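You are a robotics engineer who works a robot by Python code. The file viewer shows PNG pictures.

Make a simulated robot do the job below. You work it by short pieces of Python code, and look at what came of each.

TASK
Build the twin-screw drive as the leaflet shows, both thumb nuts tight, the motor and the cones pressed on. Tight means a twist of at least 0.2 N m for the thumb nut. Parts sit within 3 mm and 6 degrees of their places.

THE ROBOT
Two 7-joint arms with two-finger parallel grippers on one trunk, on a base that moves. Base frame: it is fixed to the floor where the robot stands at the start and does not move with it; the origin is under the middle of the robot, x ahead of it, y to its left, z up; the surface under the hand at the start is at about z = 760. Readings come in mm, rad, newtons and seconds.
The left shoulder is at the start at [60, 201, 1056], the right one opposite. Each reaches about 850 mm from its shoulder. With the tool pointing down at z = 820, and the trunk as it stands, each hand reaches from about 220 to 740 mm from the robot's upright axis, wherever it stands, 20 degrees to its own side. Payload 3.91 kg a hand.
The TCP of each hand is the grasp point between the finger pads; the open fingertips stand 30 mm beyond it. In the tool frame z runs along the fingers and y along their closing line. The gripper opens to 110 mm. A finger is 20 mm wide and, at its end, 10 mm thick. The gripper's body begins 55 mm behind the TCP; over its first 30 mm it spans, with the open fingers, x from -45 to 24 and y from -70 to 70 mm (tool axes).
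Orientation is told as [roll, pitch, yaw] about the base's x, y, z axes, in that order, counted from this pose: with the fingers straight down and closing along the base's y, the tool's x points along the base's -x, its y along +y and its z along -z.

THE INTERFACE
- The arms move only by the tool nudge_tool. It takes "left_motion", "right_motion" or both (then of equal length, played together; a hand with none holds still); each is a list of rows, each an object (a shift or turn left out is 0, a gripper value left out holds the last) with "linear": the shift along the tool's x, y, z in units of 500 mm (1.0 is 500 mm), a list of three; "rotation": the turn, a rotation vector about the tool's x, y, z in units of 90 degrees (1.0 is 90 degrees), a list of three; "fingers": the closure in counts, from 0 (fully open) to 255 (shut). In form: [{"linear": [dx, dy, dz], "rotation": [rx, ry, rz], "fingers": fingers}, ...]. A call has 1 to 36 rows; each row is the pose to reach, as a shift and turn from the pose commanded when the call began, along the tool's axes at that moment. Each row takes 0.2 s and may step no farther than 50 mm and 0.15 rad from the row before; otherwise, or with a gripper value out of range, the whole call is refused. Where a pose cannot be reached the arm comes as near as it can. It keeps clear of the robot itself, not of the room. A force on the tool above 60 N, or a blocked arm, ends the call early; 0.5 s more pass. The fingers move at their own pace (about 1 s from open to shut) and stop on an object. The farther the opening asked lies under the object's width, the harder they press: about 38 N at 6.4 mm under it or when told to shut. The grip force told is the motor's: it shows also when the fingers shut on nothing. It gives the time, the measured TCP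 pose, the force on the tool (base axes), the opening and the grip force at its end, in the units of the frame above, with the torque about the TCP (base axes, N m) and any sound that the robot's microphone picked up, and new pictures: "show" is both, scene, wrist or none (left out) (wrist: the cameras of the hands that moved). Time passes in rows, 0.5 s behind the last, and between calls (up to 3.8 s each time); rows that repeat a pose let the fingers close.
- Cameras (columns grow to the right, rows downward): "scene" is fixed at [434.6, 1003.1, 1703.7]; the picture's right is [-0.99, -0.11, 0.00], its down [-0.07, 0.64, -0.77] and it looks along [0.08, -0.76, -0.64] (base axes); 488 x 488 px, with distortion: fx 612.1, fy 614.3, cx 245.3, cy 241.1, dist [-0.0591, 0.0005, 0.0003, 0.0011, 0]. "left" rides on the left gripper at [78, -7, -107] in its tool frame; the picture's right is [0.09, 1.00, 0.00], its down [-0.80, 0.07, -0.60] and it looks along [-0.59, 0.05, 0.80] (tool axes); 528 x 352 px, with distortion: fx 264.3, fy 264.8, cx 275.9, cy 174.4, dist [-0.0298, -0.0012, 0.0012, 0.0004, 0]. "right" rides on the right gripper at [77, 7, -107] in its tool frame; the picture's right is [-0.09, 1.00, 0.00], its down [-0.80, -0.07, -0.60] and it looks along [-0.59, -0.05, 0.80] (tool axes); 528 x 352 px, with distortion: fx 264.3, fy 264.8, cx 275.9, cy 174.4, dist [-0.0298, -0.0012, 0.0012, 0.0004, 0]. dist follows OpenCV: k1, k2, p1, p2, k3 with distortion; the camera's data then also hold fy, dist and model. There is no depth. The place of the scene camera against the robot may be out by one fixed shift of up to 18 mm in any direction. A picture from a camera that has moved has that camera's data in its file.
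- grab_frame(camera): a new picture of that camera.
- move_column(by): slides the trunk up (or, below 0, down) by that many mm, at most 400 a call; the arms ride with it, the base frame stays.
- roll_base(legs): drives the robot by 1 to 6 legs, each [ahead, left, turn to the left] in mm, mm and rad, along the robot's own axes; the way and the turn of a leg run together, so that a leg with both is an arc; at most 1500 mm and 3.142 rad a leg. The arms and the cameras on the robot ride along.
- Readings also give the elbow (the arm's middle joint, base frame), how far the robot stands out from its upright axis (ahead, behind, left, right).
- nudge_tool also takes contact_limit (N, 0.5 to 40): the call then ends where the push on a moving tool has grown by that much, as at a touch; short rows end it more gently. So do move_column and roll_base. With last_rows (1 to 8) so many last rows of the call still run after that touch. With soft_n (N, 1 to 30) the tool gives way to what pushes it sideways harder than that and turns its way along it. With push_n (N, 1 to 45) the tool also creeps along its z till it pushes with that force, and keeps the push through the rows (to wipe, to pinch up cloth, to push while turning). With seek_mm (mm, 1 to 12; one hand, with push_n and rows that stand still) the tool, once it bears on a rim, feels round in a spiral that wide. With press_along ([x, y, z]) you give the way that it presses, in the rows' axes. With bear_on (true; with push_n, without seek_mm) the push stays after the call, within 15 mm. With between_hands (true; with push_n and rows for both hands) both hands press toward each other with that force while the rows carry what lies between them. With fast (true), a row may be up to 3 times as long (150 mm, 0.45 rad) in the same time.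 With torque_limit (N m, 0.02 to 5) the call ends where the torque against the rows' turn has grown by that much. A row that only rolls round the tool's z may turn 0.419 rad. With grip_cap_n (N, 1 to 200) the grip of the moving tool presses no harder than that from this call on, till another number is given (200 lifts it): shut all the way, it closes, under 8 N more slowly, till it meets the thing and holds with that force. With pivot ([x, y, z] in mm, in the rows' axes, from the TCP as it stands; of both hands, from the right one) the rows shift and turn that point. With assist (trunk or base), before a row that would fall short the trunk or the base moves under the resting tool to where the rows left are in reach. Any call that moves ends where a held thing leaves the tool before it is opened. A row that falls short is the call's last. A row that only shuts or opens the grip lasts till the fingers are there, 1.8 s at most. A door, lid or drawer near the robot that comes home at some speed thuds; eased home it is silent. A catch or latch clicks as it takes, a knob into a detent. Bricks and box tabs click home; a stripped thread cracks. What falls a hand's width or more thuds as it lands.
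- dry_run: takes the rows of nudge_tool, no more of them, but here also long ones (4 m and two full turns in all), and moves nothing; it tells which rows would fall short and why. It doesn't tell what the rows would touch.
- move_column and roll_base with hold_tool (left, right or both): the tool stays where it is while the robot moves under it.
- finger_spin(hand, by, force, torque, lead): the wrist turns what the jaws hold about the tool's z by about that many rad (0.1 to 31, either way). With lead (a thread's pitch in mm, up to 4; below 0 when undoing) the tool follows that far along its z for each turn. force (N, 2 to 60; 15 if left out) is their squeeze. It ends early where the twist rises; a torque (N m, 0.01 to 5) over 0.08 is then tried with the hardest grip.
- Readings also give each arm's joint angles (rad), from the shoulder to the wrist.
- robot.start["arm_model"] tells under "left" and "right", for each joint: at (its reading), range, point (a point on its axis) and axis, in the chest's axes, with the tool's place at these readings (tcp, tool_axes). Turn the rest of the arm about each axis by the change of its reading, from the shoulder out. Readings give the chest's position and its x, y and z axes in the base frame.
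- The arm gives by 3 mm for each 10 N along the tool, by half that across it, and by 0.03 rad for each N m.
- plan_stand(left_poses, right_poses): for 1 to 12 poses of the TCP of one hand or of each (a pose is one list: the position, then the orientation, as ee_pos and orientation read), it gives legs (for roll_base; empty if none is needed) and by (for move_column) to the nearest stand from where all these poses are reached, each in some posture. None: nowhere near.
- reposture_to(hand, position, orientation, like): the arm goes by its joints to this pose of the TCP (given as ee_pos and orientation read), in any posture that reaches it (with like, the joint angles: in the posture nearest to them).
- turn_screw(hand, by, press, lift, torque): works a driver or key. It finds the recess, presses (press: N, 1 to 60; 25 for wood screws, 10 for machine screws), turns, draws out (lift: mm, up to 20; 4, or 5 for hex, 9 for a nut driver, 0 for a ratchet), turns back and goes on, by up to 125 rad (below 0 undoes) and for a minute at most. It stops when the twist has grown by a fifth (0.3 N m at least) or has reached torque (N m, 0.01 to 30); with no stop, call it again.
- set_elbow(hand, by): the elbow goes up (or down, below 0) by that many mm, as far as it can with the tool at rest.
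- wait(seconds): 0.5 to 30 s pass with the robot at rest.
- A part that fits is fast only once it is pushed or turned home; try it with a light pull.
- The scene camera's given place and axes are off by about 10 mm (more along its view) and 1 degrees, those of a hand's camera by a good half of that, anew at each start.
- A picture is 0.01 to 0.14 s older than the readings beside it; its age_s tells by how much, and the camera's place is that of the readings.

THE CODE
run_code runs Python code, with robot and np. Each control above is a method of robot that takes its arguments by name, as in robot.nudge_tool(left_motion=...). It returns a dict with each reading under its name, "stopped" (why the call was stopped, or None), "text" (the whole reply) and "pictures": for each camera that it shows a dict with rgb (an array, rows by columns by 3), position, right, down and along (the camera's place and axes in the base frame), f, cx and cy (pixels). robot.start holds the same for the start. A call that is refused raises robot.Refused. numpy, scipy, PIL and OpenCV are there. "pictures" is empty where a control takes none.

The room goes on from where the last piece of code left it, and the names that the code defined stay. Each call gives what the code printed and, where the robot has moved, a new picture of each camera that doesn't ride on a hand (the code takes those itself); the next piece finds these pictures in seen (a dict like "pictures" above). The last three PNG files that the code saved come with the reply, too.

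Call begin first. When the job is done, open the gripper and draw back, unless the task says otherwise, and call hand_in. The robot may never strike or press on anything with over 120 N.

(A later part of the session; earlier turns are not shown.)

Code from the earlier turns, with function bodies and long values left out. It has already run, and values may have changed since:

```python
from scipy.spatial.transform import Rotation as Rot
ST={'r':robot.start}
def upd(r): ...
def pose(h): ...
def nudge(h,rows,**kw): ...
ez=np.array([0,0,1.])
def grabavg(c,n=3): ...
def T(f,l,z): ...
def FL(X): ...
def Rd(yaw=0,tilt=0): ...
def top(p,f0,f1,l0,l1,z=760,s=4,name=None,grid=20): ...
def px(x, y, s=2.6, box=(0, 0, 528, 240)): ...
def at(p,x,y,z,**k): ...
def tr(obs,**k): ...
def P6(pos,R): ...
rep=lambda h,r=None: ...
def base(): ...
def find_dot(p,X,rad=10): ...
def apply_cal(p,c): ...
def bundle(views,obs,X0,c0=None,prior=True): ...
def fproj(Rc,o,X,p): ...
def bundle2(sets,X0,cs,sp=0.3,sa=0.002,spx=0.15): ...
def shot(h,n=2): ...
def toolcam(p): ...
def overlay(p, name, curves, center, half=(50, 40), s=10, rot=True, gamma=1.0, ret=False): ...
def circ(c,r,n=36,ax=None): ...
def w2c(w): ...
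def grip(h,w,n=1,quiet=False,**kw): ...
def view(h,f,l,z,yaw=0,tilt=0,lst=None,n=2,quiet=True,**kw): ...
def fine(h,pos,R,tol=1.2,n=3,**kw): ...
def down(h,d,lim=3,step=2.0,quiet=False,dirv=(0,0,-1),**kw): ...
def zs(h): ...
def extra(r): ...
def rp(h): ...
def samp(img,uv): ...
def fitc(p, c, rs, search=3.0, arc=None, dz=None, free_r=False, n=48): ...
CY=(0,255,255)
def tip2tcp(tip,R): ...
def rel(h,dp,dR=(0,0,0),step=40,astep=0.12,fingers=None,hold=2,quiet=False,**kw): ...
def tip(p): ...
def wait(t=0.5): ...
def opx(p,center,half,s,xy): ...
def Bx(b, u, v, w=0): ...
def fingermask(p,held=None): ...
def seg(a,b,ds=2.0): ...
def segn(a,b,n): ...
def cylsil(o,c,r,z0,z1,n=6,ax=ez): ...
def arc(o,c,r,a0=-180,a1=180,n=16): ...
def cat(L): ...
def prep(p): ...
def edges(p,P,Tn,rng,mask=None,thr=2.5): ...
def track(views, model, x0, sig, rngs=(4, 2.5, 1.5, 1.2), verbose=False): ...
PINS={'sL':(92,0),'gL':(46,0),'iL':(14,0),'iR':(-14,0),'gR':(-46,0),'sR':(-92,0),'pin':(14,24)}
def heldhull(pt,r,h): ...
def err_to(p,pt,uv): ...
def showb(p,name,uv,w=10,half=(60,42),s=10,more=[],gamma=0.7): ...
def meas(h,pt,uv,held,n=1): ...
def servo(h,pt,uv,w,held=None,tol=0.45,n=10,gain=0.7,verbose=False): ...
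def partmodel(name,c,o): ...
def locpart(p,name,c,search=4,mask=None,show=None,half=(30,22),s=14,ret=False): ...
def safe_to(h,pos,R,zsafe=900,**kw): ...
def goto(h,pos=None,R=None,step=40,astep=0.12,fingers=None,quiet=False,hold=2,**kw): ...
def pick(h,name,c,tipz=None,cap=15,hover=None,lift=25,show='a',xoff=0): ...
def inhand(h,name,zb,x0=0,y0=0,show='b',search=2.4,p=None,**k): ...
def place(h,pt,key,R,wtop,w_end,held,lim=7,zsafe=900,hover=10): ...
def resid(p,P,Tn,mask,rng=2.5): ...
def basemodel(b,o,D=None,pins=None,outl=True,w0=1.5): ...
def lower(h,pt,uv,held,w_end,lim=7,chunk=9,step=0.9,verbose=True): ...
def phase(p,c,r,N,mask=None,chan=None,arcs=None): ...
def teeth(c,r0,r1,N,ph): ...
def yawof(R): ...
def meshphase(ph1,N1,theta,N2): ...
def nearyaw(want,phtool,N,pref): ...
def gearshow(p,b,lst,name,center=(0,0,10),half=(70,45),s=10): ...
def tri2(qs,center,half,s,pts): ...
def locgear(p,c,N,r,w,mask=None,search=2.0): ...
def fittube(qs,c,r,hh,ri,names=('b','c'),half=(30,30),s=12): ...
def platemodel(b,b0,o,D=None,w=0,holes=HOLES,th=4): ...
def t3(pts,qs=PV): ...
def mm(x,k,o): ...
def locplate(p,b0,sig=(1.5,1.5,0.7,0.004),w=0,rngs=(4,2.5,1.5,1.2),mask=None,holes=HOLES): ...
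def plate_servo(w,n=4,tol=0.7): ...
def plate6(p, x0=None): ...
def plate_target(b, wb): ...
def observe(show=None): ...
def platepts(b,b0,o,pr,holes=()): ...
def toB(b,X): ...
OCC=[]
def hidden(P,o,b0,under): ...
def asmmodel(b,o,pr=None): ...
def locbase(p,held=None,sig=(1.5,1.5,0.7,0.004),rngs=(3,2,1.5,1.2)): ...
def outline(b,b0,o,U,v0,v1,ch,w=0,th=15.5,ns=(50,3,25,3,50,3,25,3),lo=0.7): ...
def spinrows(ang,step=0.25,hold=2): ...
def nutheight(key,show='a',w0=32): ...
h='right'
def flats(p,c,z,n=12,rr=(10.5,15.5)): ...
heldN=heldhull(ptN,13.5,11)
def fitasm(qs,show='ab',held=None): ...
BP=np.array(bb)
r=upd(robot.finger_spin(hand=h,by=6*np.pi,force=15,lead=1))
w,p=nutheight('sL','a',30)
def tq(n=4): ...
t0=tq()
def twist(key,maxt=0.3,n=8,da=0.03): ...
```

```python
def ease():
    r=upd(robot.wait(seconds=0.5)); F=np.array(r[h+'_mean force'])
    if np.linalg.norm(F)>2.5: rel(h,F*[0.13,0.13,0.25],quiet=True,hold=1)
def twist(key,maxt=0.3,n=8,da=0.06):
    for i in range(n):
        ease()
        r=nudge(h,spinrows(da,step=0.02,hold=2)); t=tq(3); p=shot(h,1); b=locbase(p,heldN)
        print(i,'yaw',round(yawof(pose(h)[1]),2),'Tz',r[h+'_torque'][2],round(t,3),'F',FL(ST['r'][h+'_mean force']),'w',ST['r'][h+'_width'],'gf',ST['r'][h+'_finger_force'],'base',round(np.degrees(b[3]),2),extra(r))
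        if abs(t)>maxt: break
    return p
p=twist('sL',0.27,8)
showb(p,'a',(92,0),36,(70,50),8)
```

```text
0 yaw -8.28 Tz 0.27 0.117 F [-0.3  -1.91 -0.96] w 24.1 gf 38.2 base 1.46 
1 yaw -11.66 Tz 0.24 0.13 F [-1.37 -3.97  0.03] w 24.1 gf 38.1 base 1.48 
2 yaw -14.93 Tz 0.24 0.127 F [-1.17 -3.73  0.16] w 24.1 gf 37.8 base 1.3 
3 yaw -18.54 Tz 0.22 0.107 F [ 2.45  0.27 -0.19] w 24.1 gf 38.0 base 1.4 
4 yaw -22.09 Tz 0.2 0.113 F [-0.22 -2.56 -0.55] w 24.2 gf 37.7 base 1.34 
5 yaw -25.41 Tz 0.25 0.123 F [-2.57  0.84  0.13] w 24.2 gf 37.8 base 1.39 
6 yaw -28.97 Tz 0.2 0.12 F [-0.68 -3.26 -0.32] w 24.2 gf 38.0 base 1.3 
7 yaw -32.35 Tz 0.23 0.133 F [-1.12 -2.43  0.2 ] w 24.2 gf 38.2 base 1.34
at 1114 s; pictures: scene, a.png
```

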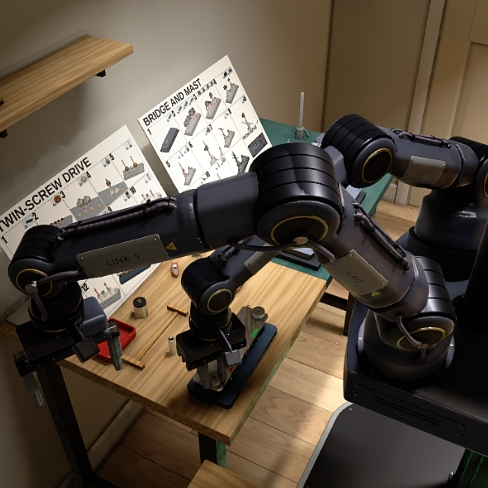

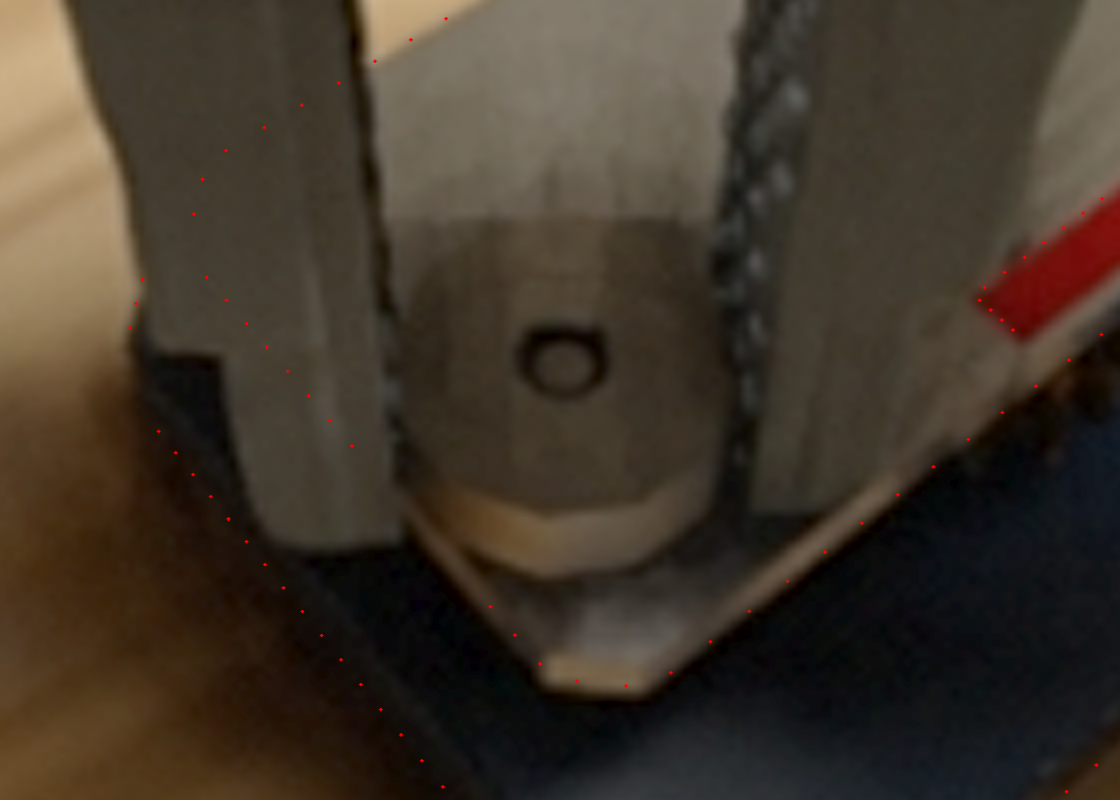

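```python
def nutpic(key,name,yaw=5):
    grip(h,36,n=2,quiet=True)
    goto(h,None,Rd(yaw,0),contact_limit=5,quiet=True)
    p=servo(h,np.array([0,0,30.]),PINS[key],32.5,None,tol=0.5)
    p=shot(h,4); b=locbase(p,None); c=Bx(b,*PINS[key],0)
    va=flats(p,c,b[2]+42)
    overlay(p,name,[],c+36*ez,(32,32),14,gamma=0.55)
    return p
pA=nutpic('sL','a')
grip(h,0,grip_cap_n=200); ease()
r=nudge(h,spinrows(0.6,step=0.06,hold=0),torque_limit=0.35); rp(h); print(r['stopped'],extra(r))
pB=nutpic('sL','b')
```

```text
servo 1 [0.09 0.25 0.67] base [404.67 423.81 773.89] 1.38 160 181
r 13.492500000000042 amp 0.13172585901625375 vertex at -9.439749894956135 off [-0.12 -0.12 -0.22  0.26]
right t 1117.8 fl [401.56 515.33 837.6 ] rpy [-0.29  0.    4.61] Fm [-0.53 -0.97  1.11] T [-0.1  -0.03 -0.04] w 24.4 gf 37.9 
right t 1120.0 fl [401.1  514.06 838.  ] rpy [ 0.06 -0.17 -1.23] F [-2.05  1.32 -0.2 ] T [ 0.03  0.07 -0.16] w 24.3 gf 37.3 stopped in row 3 (right hand): the torque grew by the amount asked; the commanded pose is now the measured one
stopped in row 3 (right hand): the torque grew by the amount asked; the commanded pose is now the measured one stopped in row 3 (right hand): the torque grew by the amount asked; the commanded pose is now the measured one
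  servo 4 [ 0.22 -0.05 -0.25] base [404.98 422.93 774.03] 1.32 159 177
r 13.3680555555556 amp 0.040338724810180825 vertex at -5.306702207833131 off [-0.1  -0.38 -0.12  0.15]
at 1125 s; pictures: scene, a.png, b.png
```

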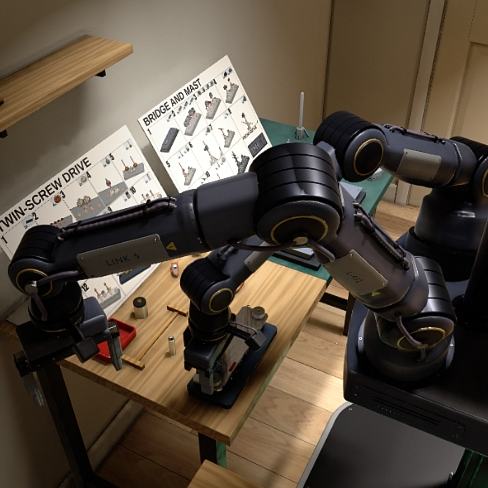

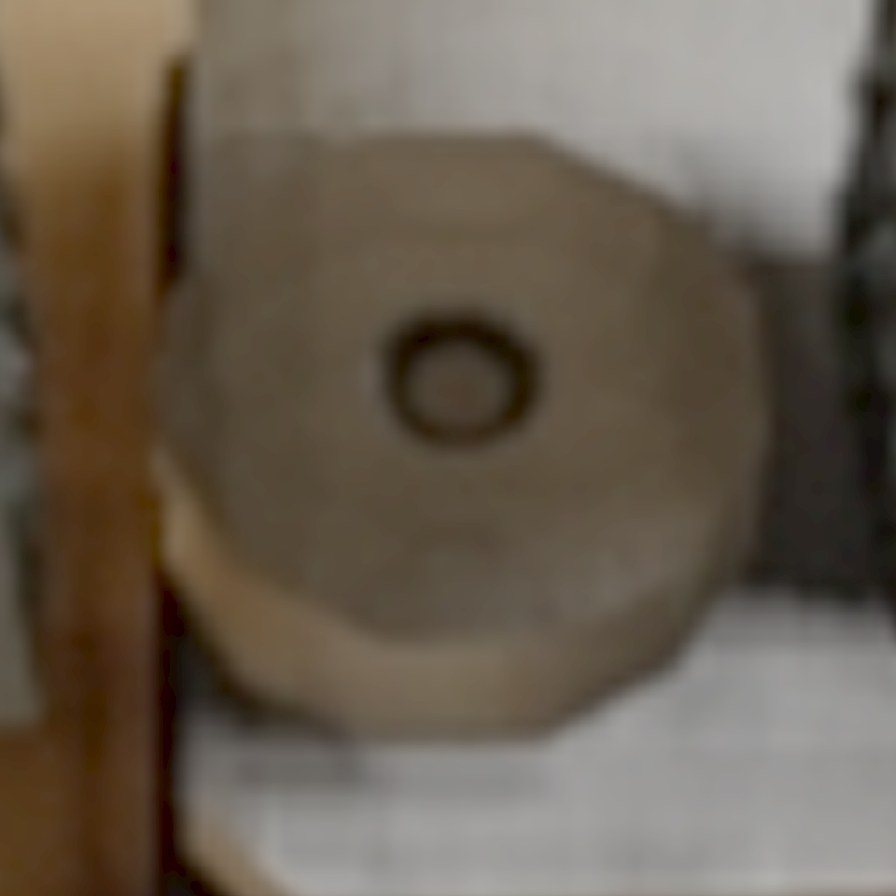

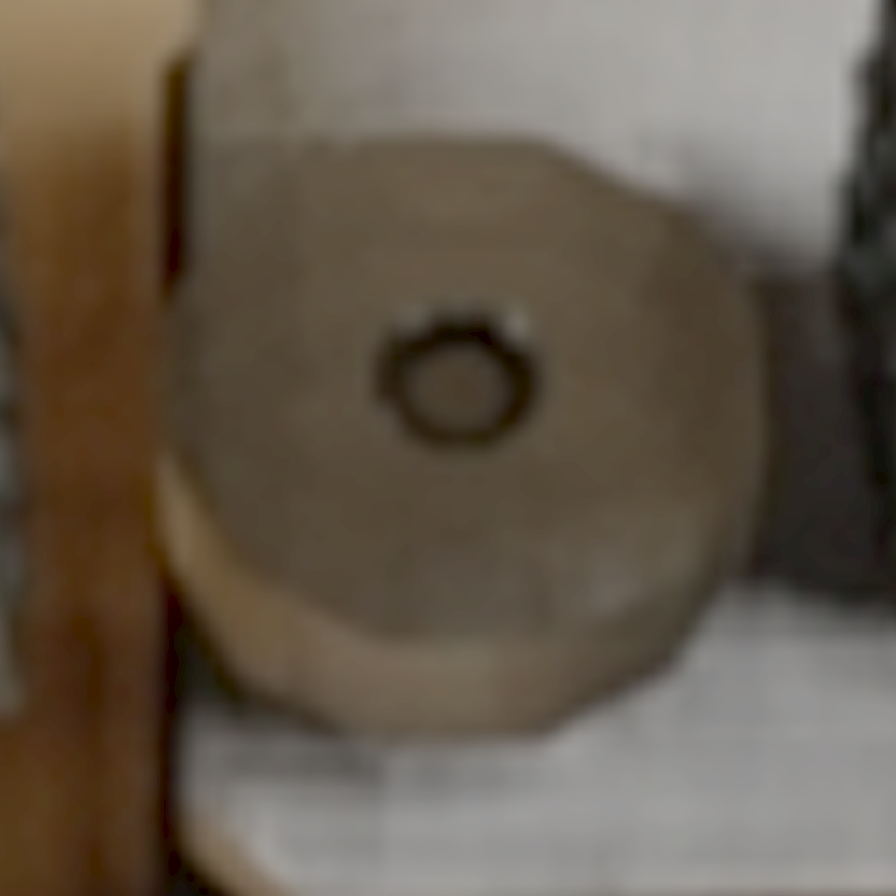

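```python
rel(h,[0,0,85],step=15,contact_limit=5,quiet=True)
R=Rd(5,0)
safe_to(h,Bx(BP,*PINS['sR'],30+48),R,zsafe=925)
p=servo(h,np.array([0,0,30.]),PINS['sR'],45,None,tol=0.7)
showb(p,'c',(-92,0),36,(90,60),6)
pA=nutpic('sR','a')
w,p=nutheight('sR','b',30)
```

```text
servo 2 [-0.08  0.08  0.85] base [404.03 422.87 774.22] 1.34 157 179
  servo 3 [-0.16 -0.11 -0.68] base [404.6  422.31 773.54] 1.39 149 177
r 13.718888888888934 amp 0.09352729980483517 vertex at -14.12878897404871 off [-0.21 -0.14  0.3   0.11]
  nut underside at [30.18 -0.24] 32 34 | tcp [ 0.19  0.2  63.15] base [404.59 422.28 773.56] 1.4 144
at 1137 s; pictures: scene, c.png, a.png, b.png
```

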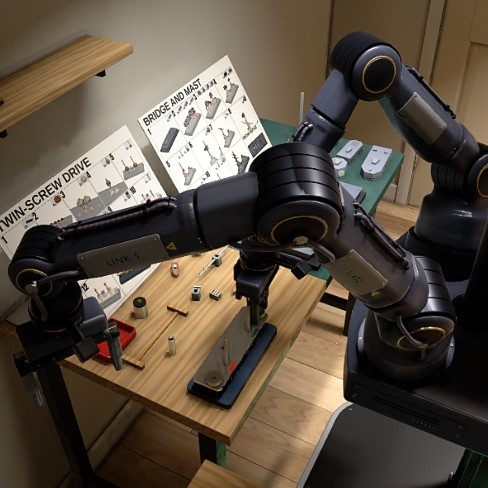

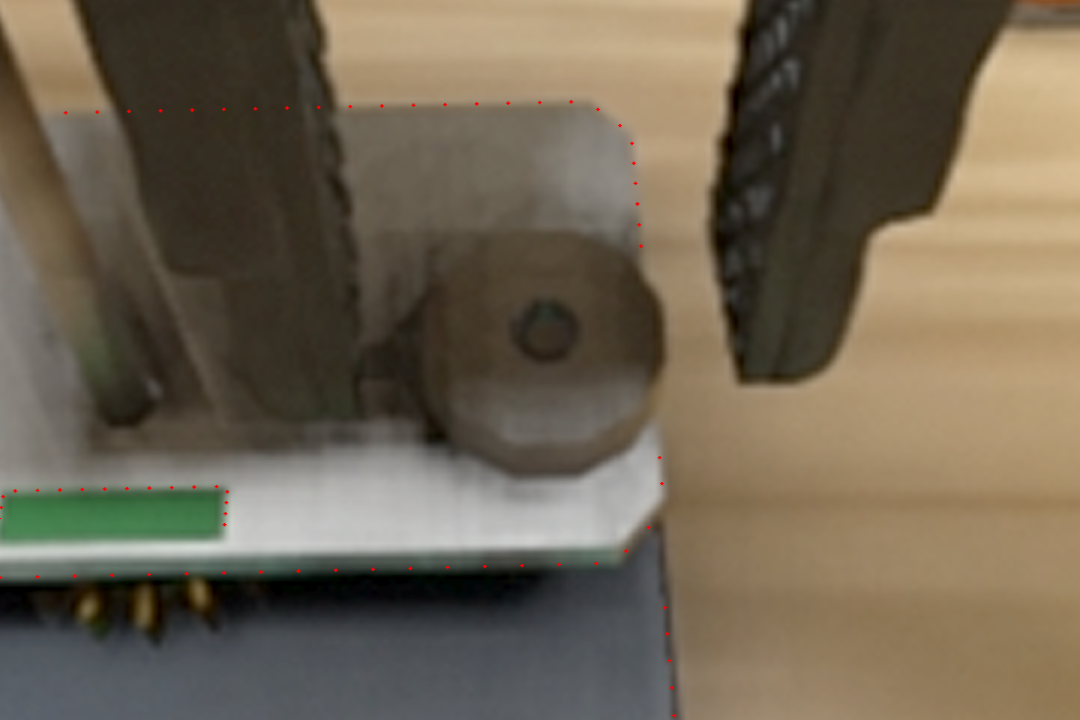

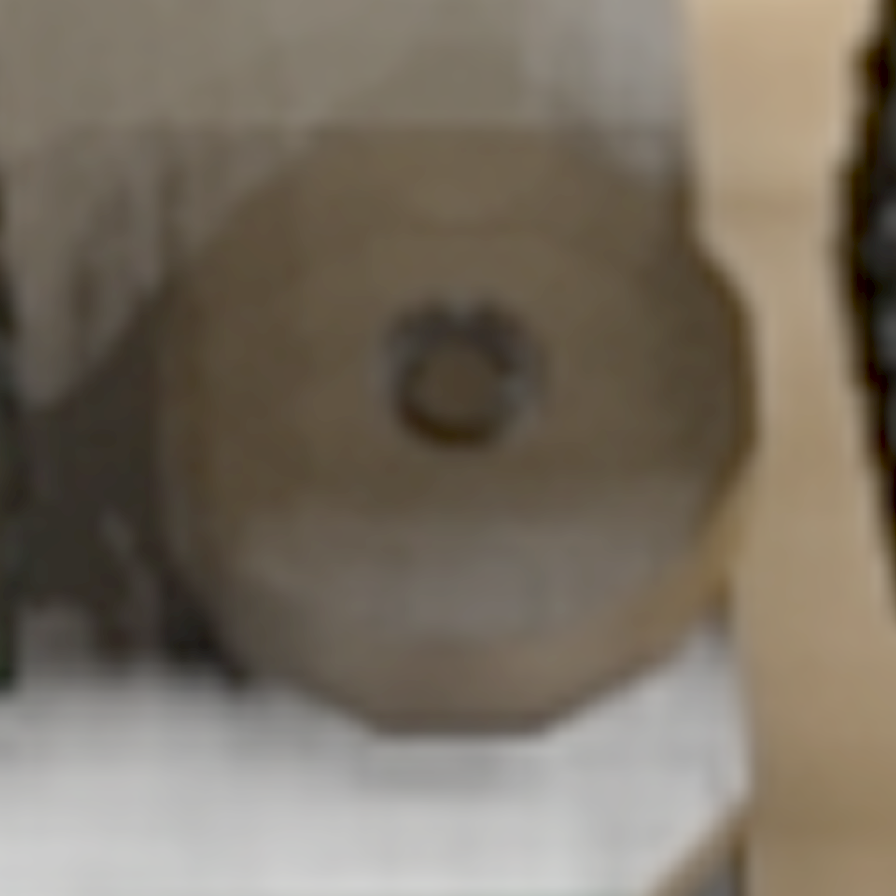

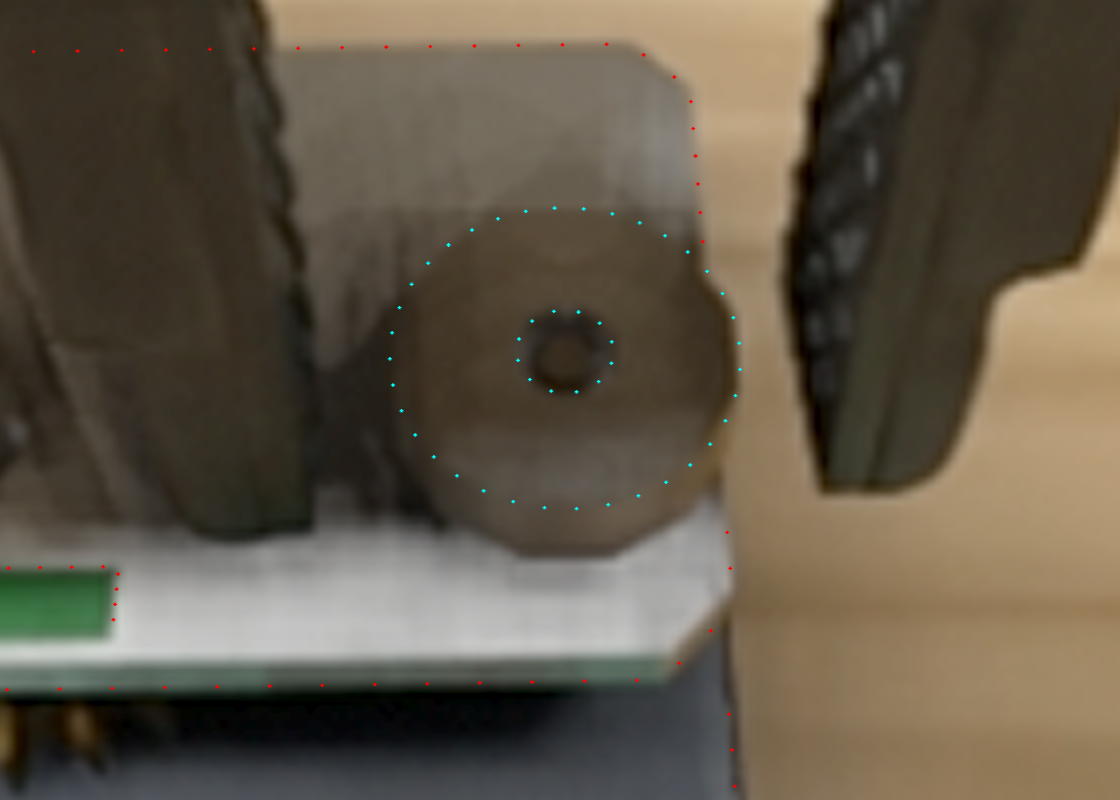

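```python
grip(h,0,grip_cap_n=200); ease()
r=nudge(h,spinrows(0.6,step=0.06,hold=0),torque_limit=0.35); rp(h); print(r['stopped'])
pB=nutpic('sR','b')
```

```text
right t 1138.2 fl [406.84 329.55 836.8 ] rpy [-0.06  0.29  5.24] Fm [ 0.11 -0.22 -0.3 ] T [-0.01 -0.03 -0.01] w 24.5 gf 38.1 
right t 1141.0 fl [406.23 329.19 836.4 ] rpy [-0.11  0.11 -9.03] F [-0.3  -2.71 -0.6 ] T [ 0.07 -0.05 -0.23] w 24.4 gf 38.2 stopped in row 6 (right hand): the torque grew by the amount asked; the commanded pose is now the measured one
stopped in row 6 (right hand): the torque grew by the amount asked; the commanded pose is now the measured one
  servo 9 [-0.38 -0.27 -0.03] base [404.5  423.13 774.89] 1.39 149 177
r 13.672777777777817 amp 0.11667992314302214 vertex at 13.127967127215078 off [-0.31 -0.21  0.28 -0.01]
at 1149 s; pictures: scene, b.png
```

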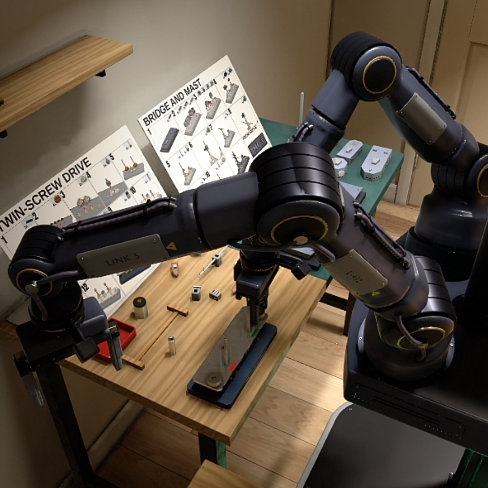

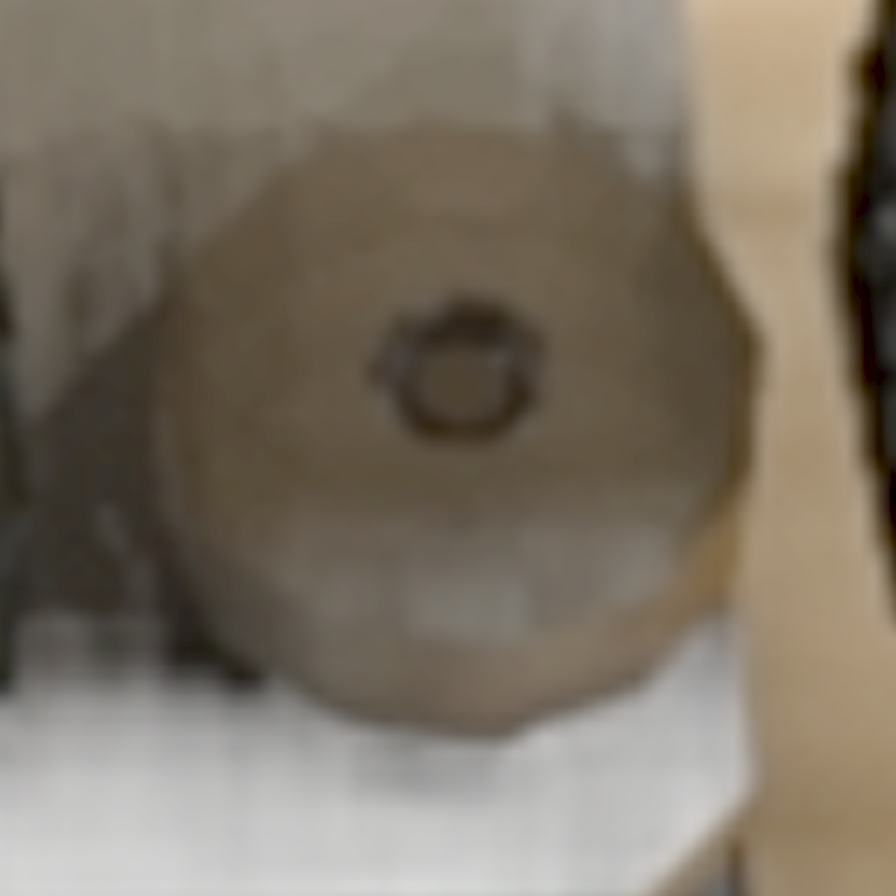

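```python
grip(h,0,grip_cap_n=200); ease()
r=nudge(h,spinrows(0.15,step=0.05,hold=0)); rp(h); print(r['stopped'])
print([upd(robot.wait(seconds=0.5))[h+'_torque'][2] for i in range(3)])
pC=nutpic('sR','b')
```

```text
right t 1149.3 fl [406.63 330.33 835.9 ] rpy [-0.29  0.06  5.18] Fm [ 0.03 -1.77  0.01] T [-0.04  0.02 -0.03] w 24.6 gf 37.7 
right t 1151.3 fl [406.45 330.25 836.  ] rpy [-0.4  -0.17 -2.9 ] F [ 1.6  -3.67 -0.1 ] T [-0.05 -0.    0.15] w 24.5 gf 38.0 
None
[0.1, 0.12, 0.1]
  servo 1 [0.17 0.19 0.47] base [405.11 422.91 774.73] 1.18 150 176
r 13.642500000000043 amp 0.2417166236304198 vertex at -7.819957936484435 off [ 0.22  0.11 -0.14 -0.15]
at 1156 s; pictures: scene, b.png
```

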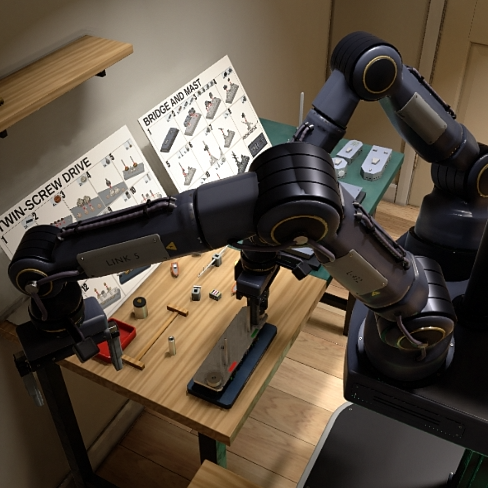

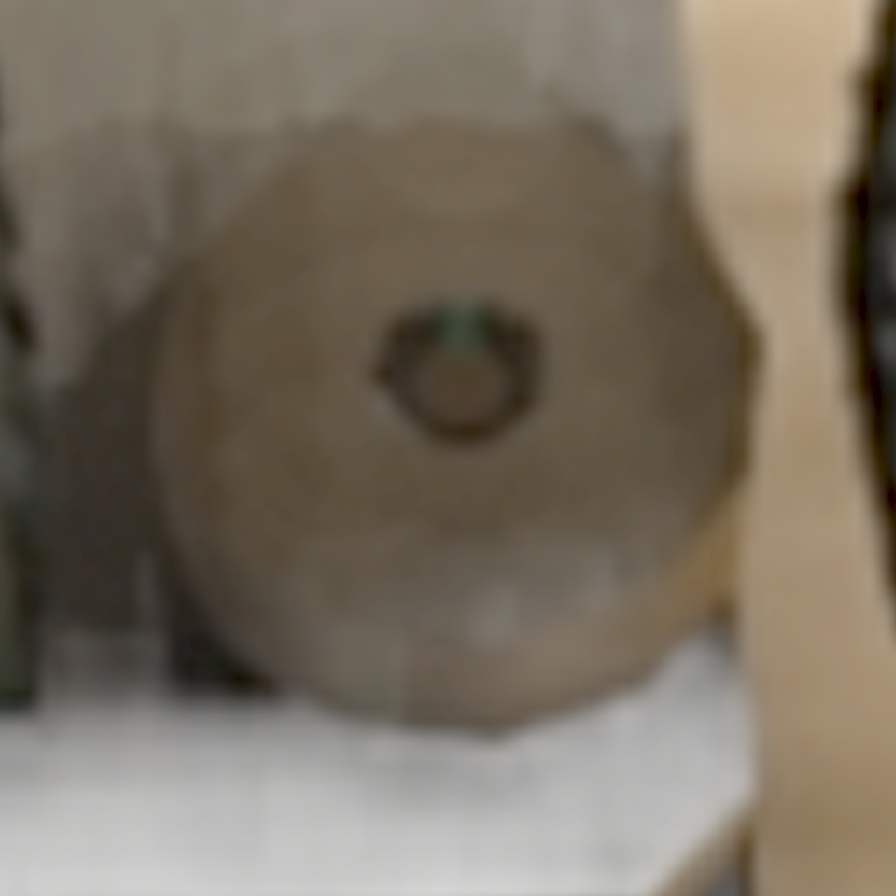

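```python
r=upd(robot.finger_spin(hand=h,by=1.5,force=30,torque=0.38,lead=1)); rp(h); print(r['stopped']); print(extra(r))
pD=nutpic('sR','b')
```

```text
right t 1164.8 fl [405.57 327.63 836.  ] rpy [  0.     0.34 -81.16] Fm [-0.3   0.13  0.7 ] T [ 0.03 -0.01 -0.03] w 38.8 gf 0.1 fingers rolled: 1.501 | strokes: 2
None
fingers rolled: 1.501 | strokes: 2
  servo 2 [ 0.35 -0.01  0.57] base [403.85 421.74 774.38] 1.21 146 174
r 13.600277777777821 amp 0.13118551419231797 vertex at -1.167911048588998 off [ 0.11 -0.07  0.19 -0.03]
at 1170 s; pictures: scene, b.png
```

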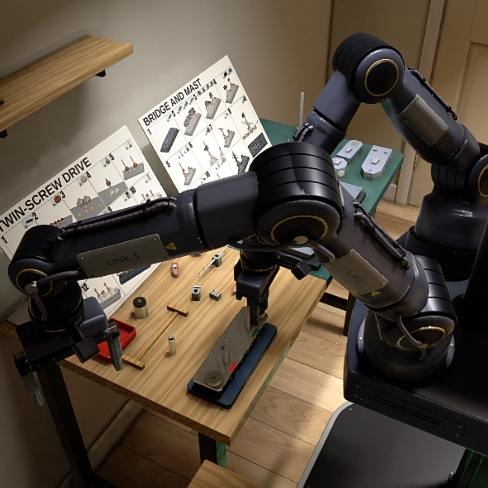

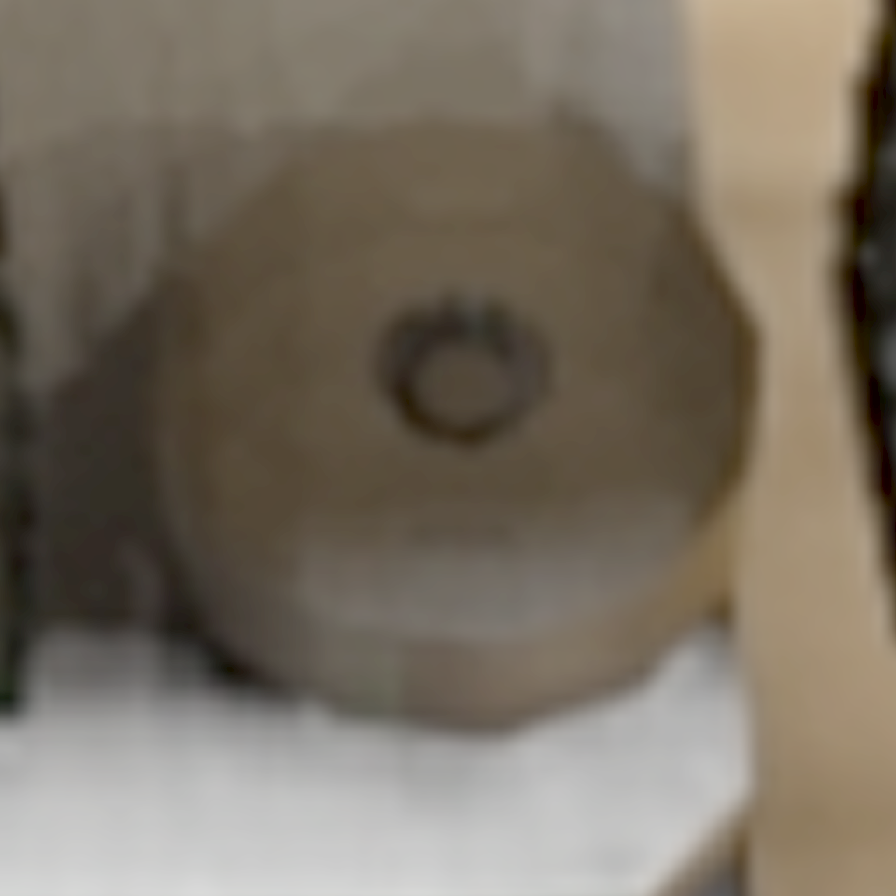

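```python
grip(h,0,grip_cap_n=200); ease()
print('T0',[upd(robot.wait(seconds=0.5))[h+'_torque'][2] for i in range(3)])
r=nudge(h,spinrows(0.3,step=0.02,hold=0),torque_limit=0.28); rp(h); print(r['stopped'])
print([upd(robot.wait(seconds=0.5))[h+'_torque'][2] for i in range(3)])
pE=nutpic('sR','b')
```

```text
right t 1171.0 fl [406.06 329.34 836.9 ] rpy [-0.06  0.17  5.13] Fm [-0.07  0.1   0.16] T [0.03 0.02 0.01] w 24.9 gf 38.9 
T0 [-0.01, 0.02, -0.02]
right t 1178.4 fl [406.05 329.12 836.8 ] rpy [ -0.17  -0.11 -11.15] F [-0.07 -3.27 -0.1 ] T [-0.03 -0.07 -0.04] w 24.2 gf 37.9 stopped in row 15 (right hand): the torque grew by the amount asked; the commanded pose is now the measured one
stopped in row 15 (right hand): the torque grew by the amount asked; the commanded pose is now the measured one
[-0.06, -0.03, -0.03]
  servo 4 [ 0.34 -0.06 -0.31] base [404.82 421.43 773.47] 1.22 151 176
r 13.658055555555599 amp 0.08188142477200903 vertex at -4.6416083077204355 off [-0.13 -0.12  0.24  0.02]
at 1184 s; pictures: scene, b.png
```

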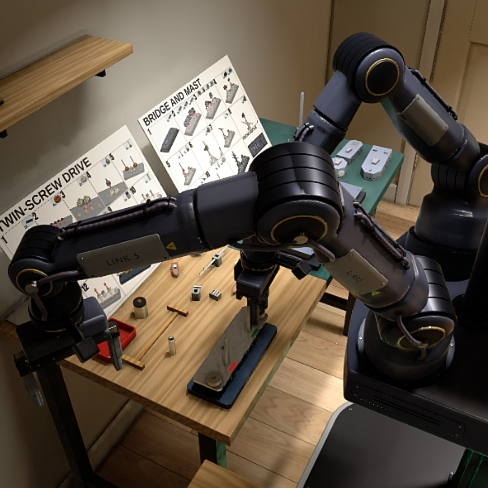

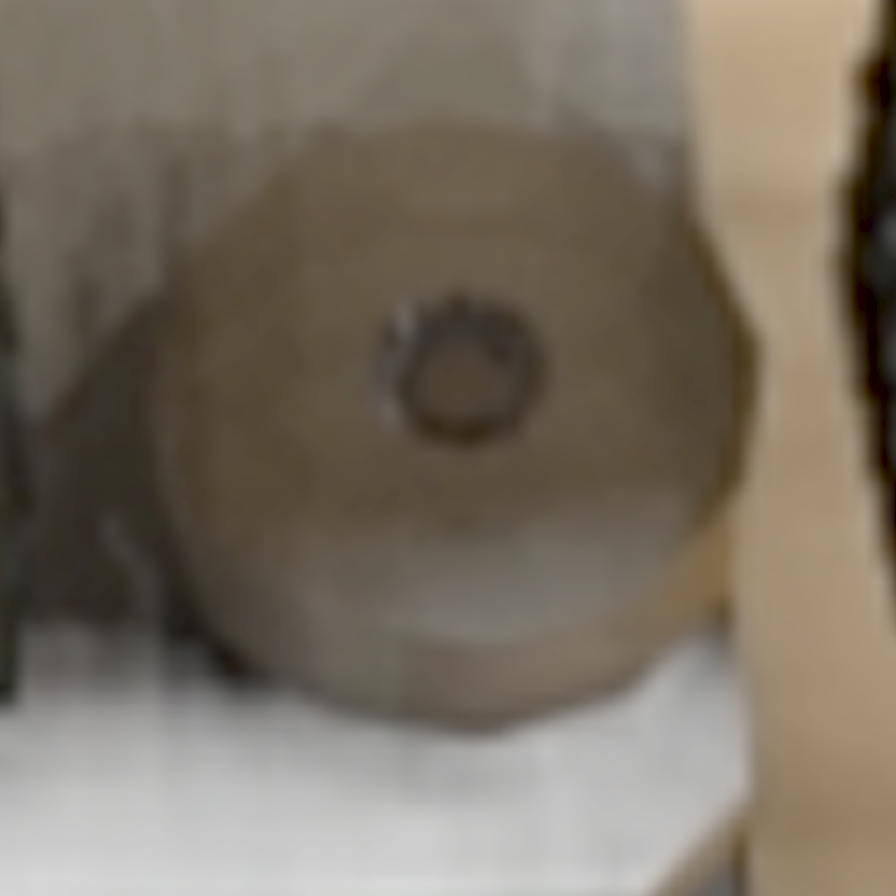

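```python
rel(h,[0,0,90],step=15,contact_limit=5,quiet=True)
BP[3]=np.radians(1.2)
V=[]
view(h,630,404,850,0,0,V,3,fingers=w2c(60))
view(h,625,385,840,40,15,V,3)
view(h,625,420,840,-40,15,V,3)
cM=T(643.8,404.2,760)
for q,n in zip(V,'abc'): overlay(q,n,[],cM+18*ez,(55,45),10,gamma=0.6)
```

```text
at 1196 s; pictures: scene, a.png, b.png, c.png
```

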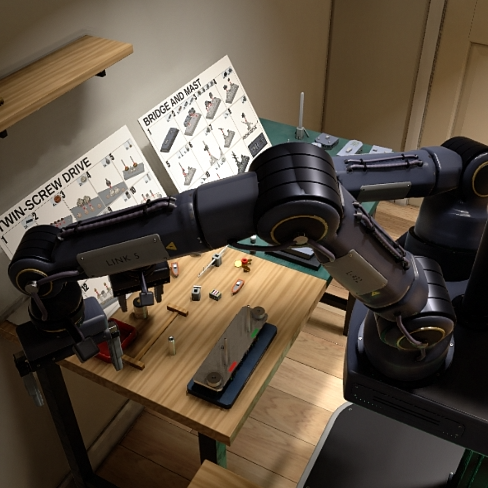

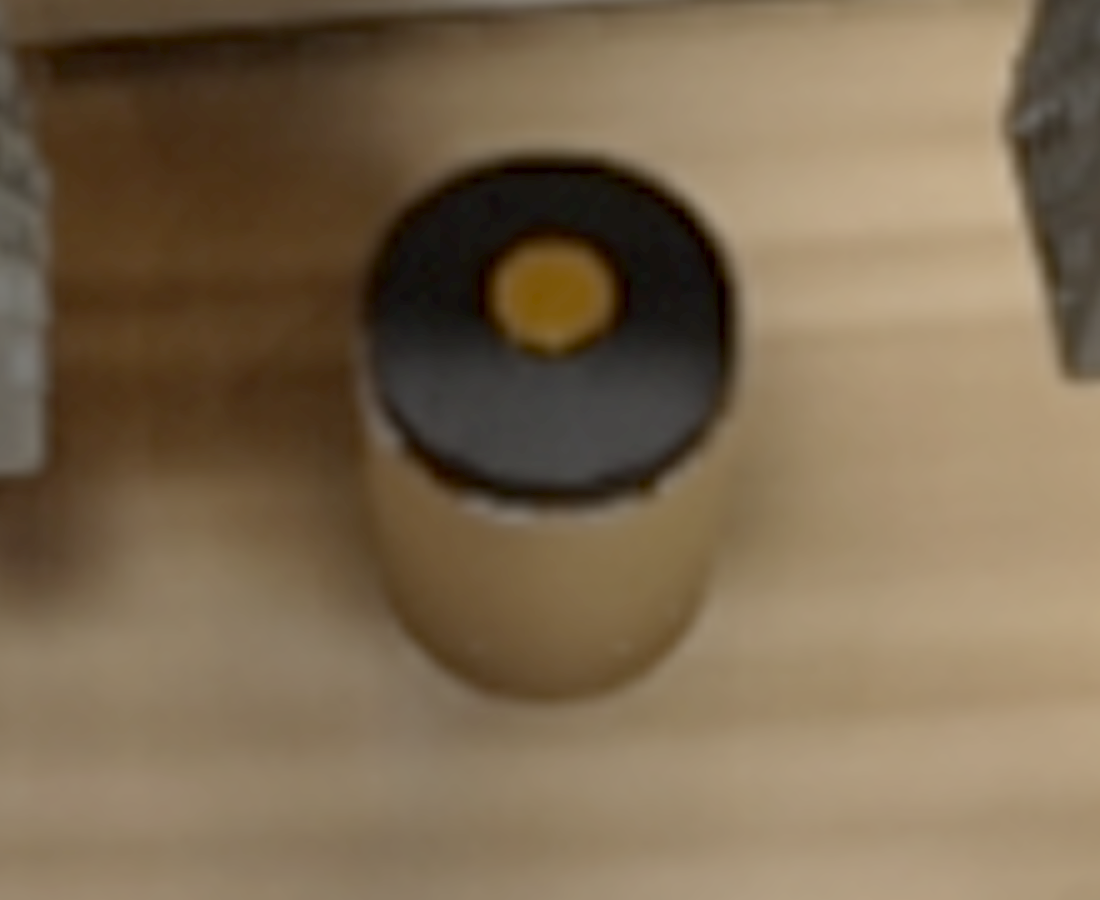

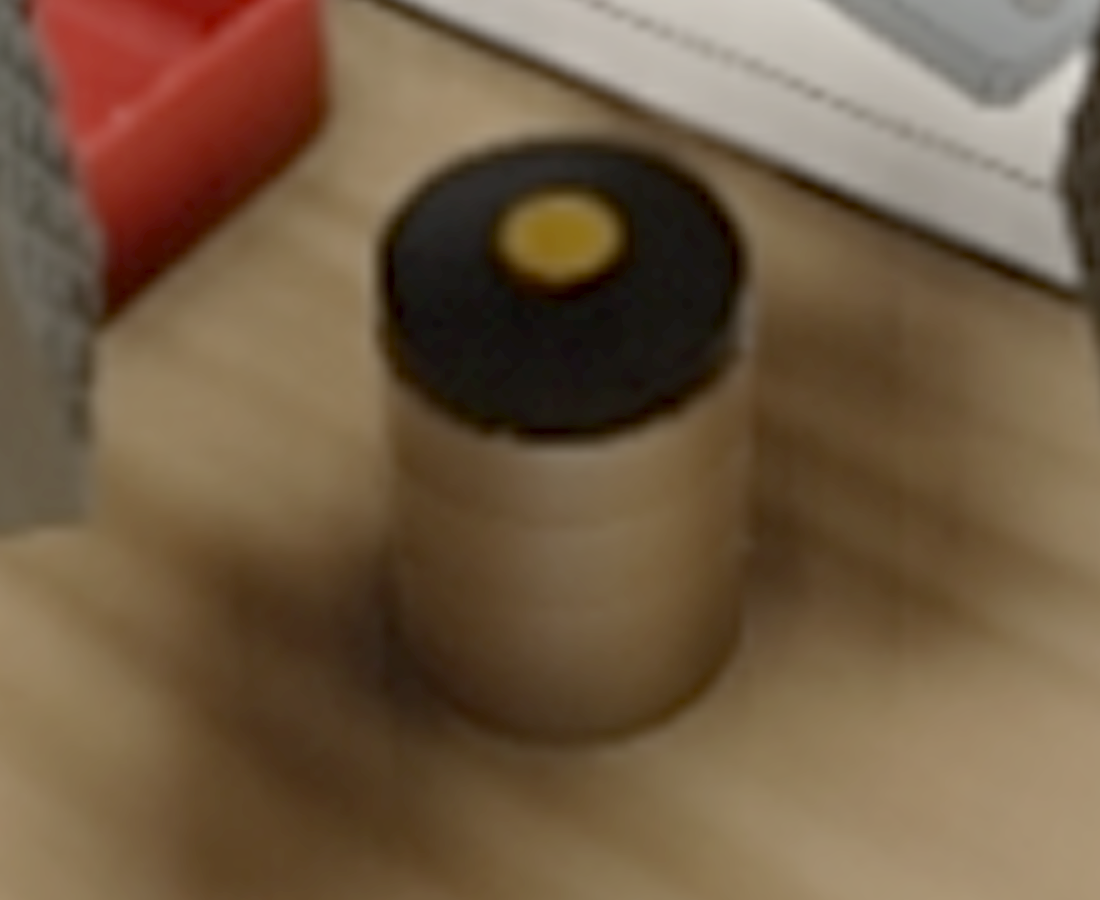

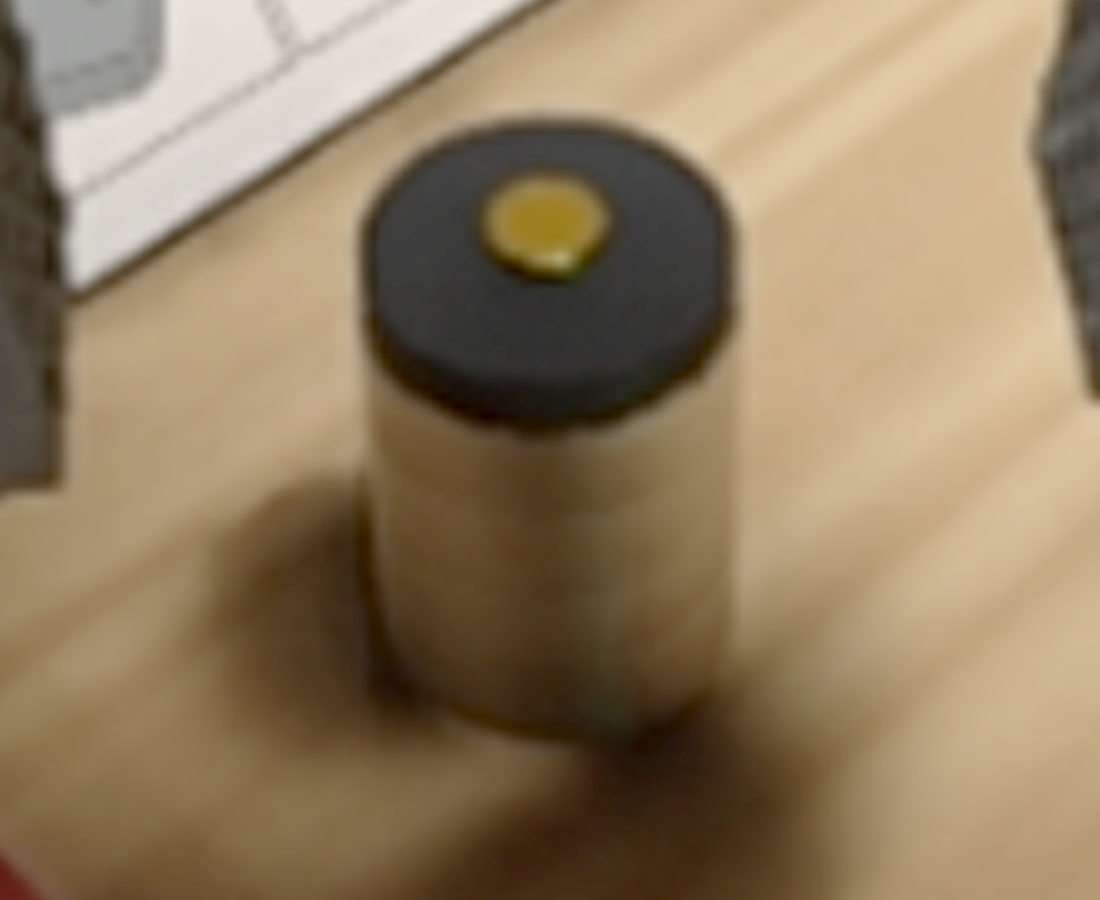

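```python
def modM(x,k,o):
    cc=np.r_[x[:2],760]+x[8+3*k:11+3*k]
    return cat([arc(o,cc+ez*x[4],x[3],-85,85,20),arc(o,cc+ez*x[5],x[3],100,260,16),arc(o,cc+0.3*ez,x[2],100,260,16),arc(o,cc+ez*x[7],x[6],-110,110,12)]+cylsil(o,cc,x[2],3,28,8))
x,info=track([(q,fingermask(q)) for q in V],modM,np.r_[cM[:2],13,12.5,35,32,4,37,np.zeros(9)],np.r_[2,2,1,1,2,2,1,2,np.ones(9)*.5],(4,3,2,1.5,1.2))
print(FL(np.r_[x[:2],760]),x[2:],info['inl'],info['n'],info['sd'][:8])
for k,(q,n) in enumerate(zip(V,'abc')): overlay(q,n,[(modM(x,k,q['position'])[0],CY)],cM+18*ez,(45,42),10,gamma=0.6)
xM=x
```

```text
[643.99 403.81 760.  ] [13.72 13.27 38.88 33.77  3.91 41.11  0.32  0.37  0.21 -0.2  -0.86 -0.38 -0.06 -0.05 -0.03] 206 221 [0.41 0.53 0.08 0.1  0.22 0.23 0.07 0.21]
at 1196 s; pictures: a.png, b.png, c.png
```

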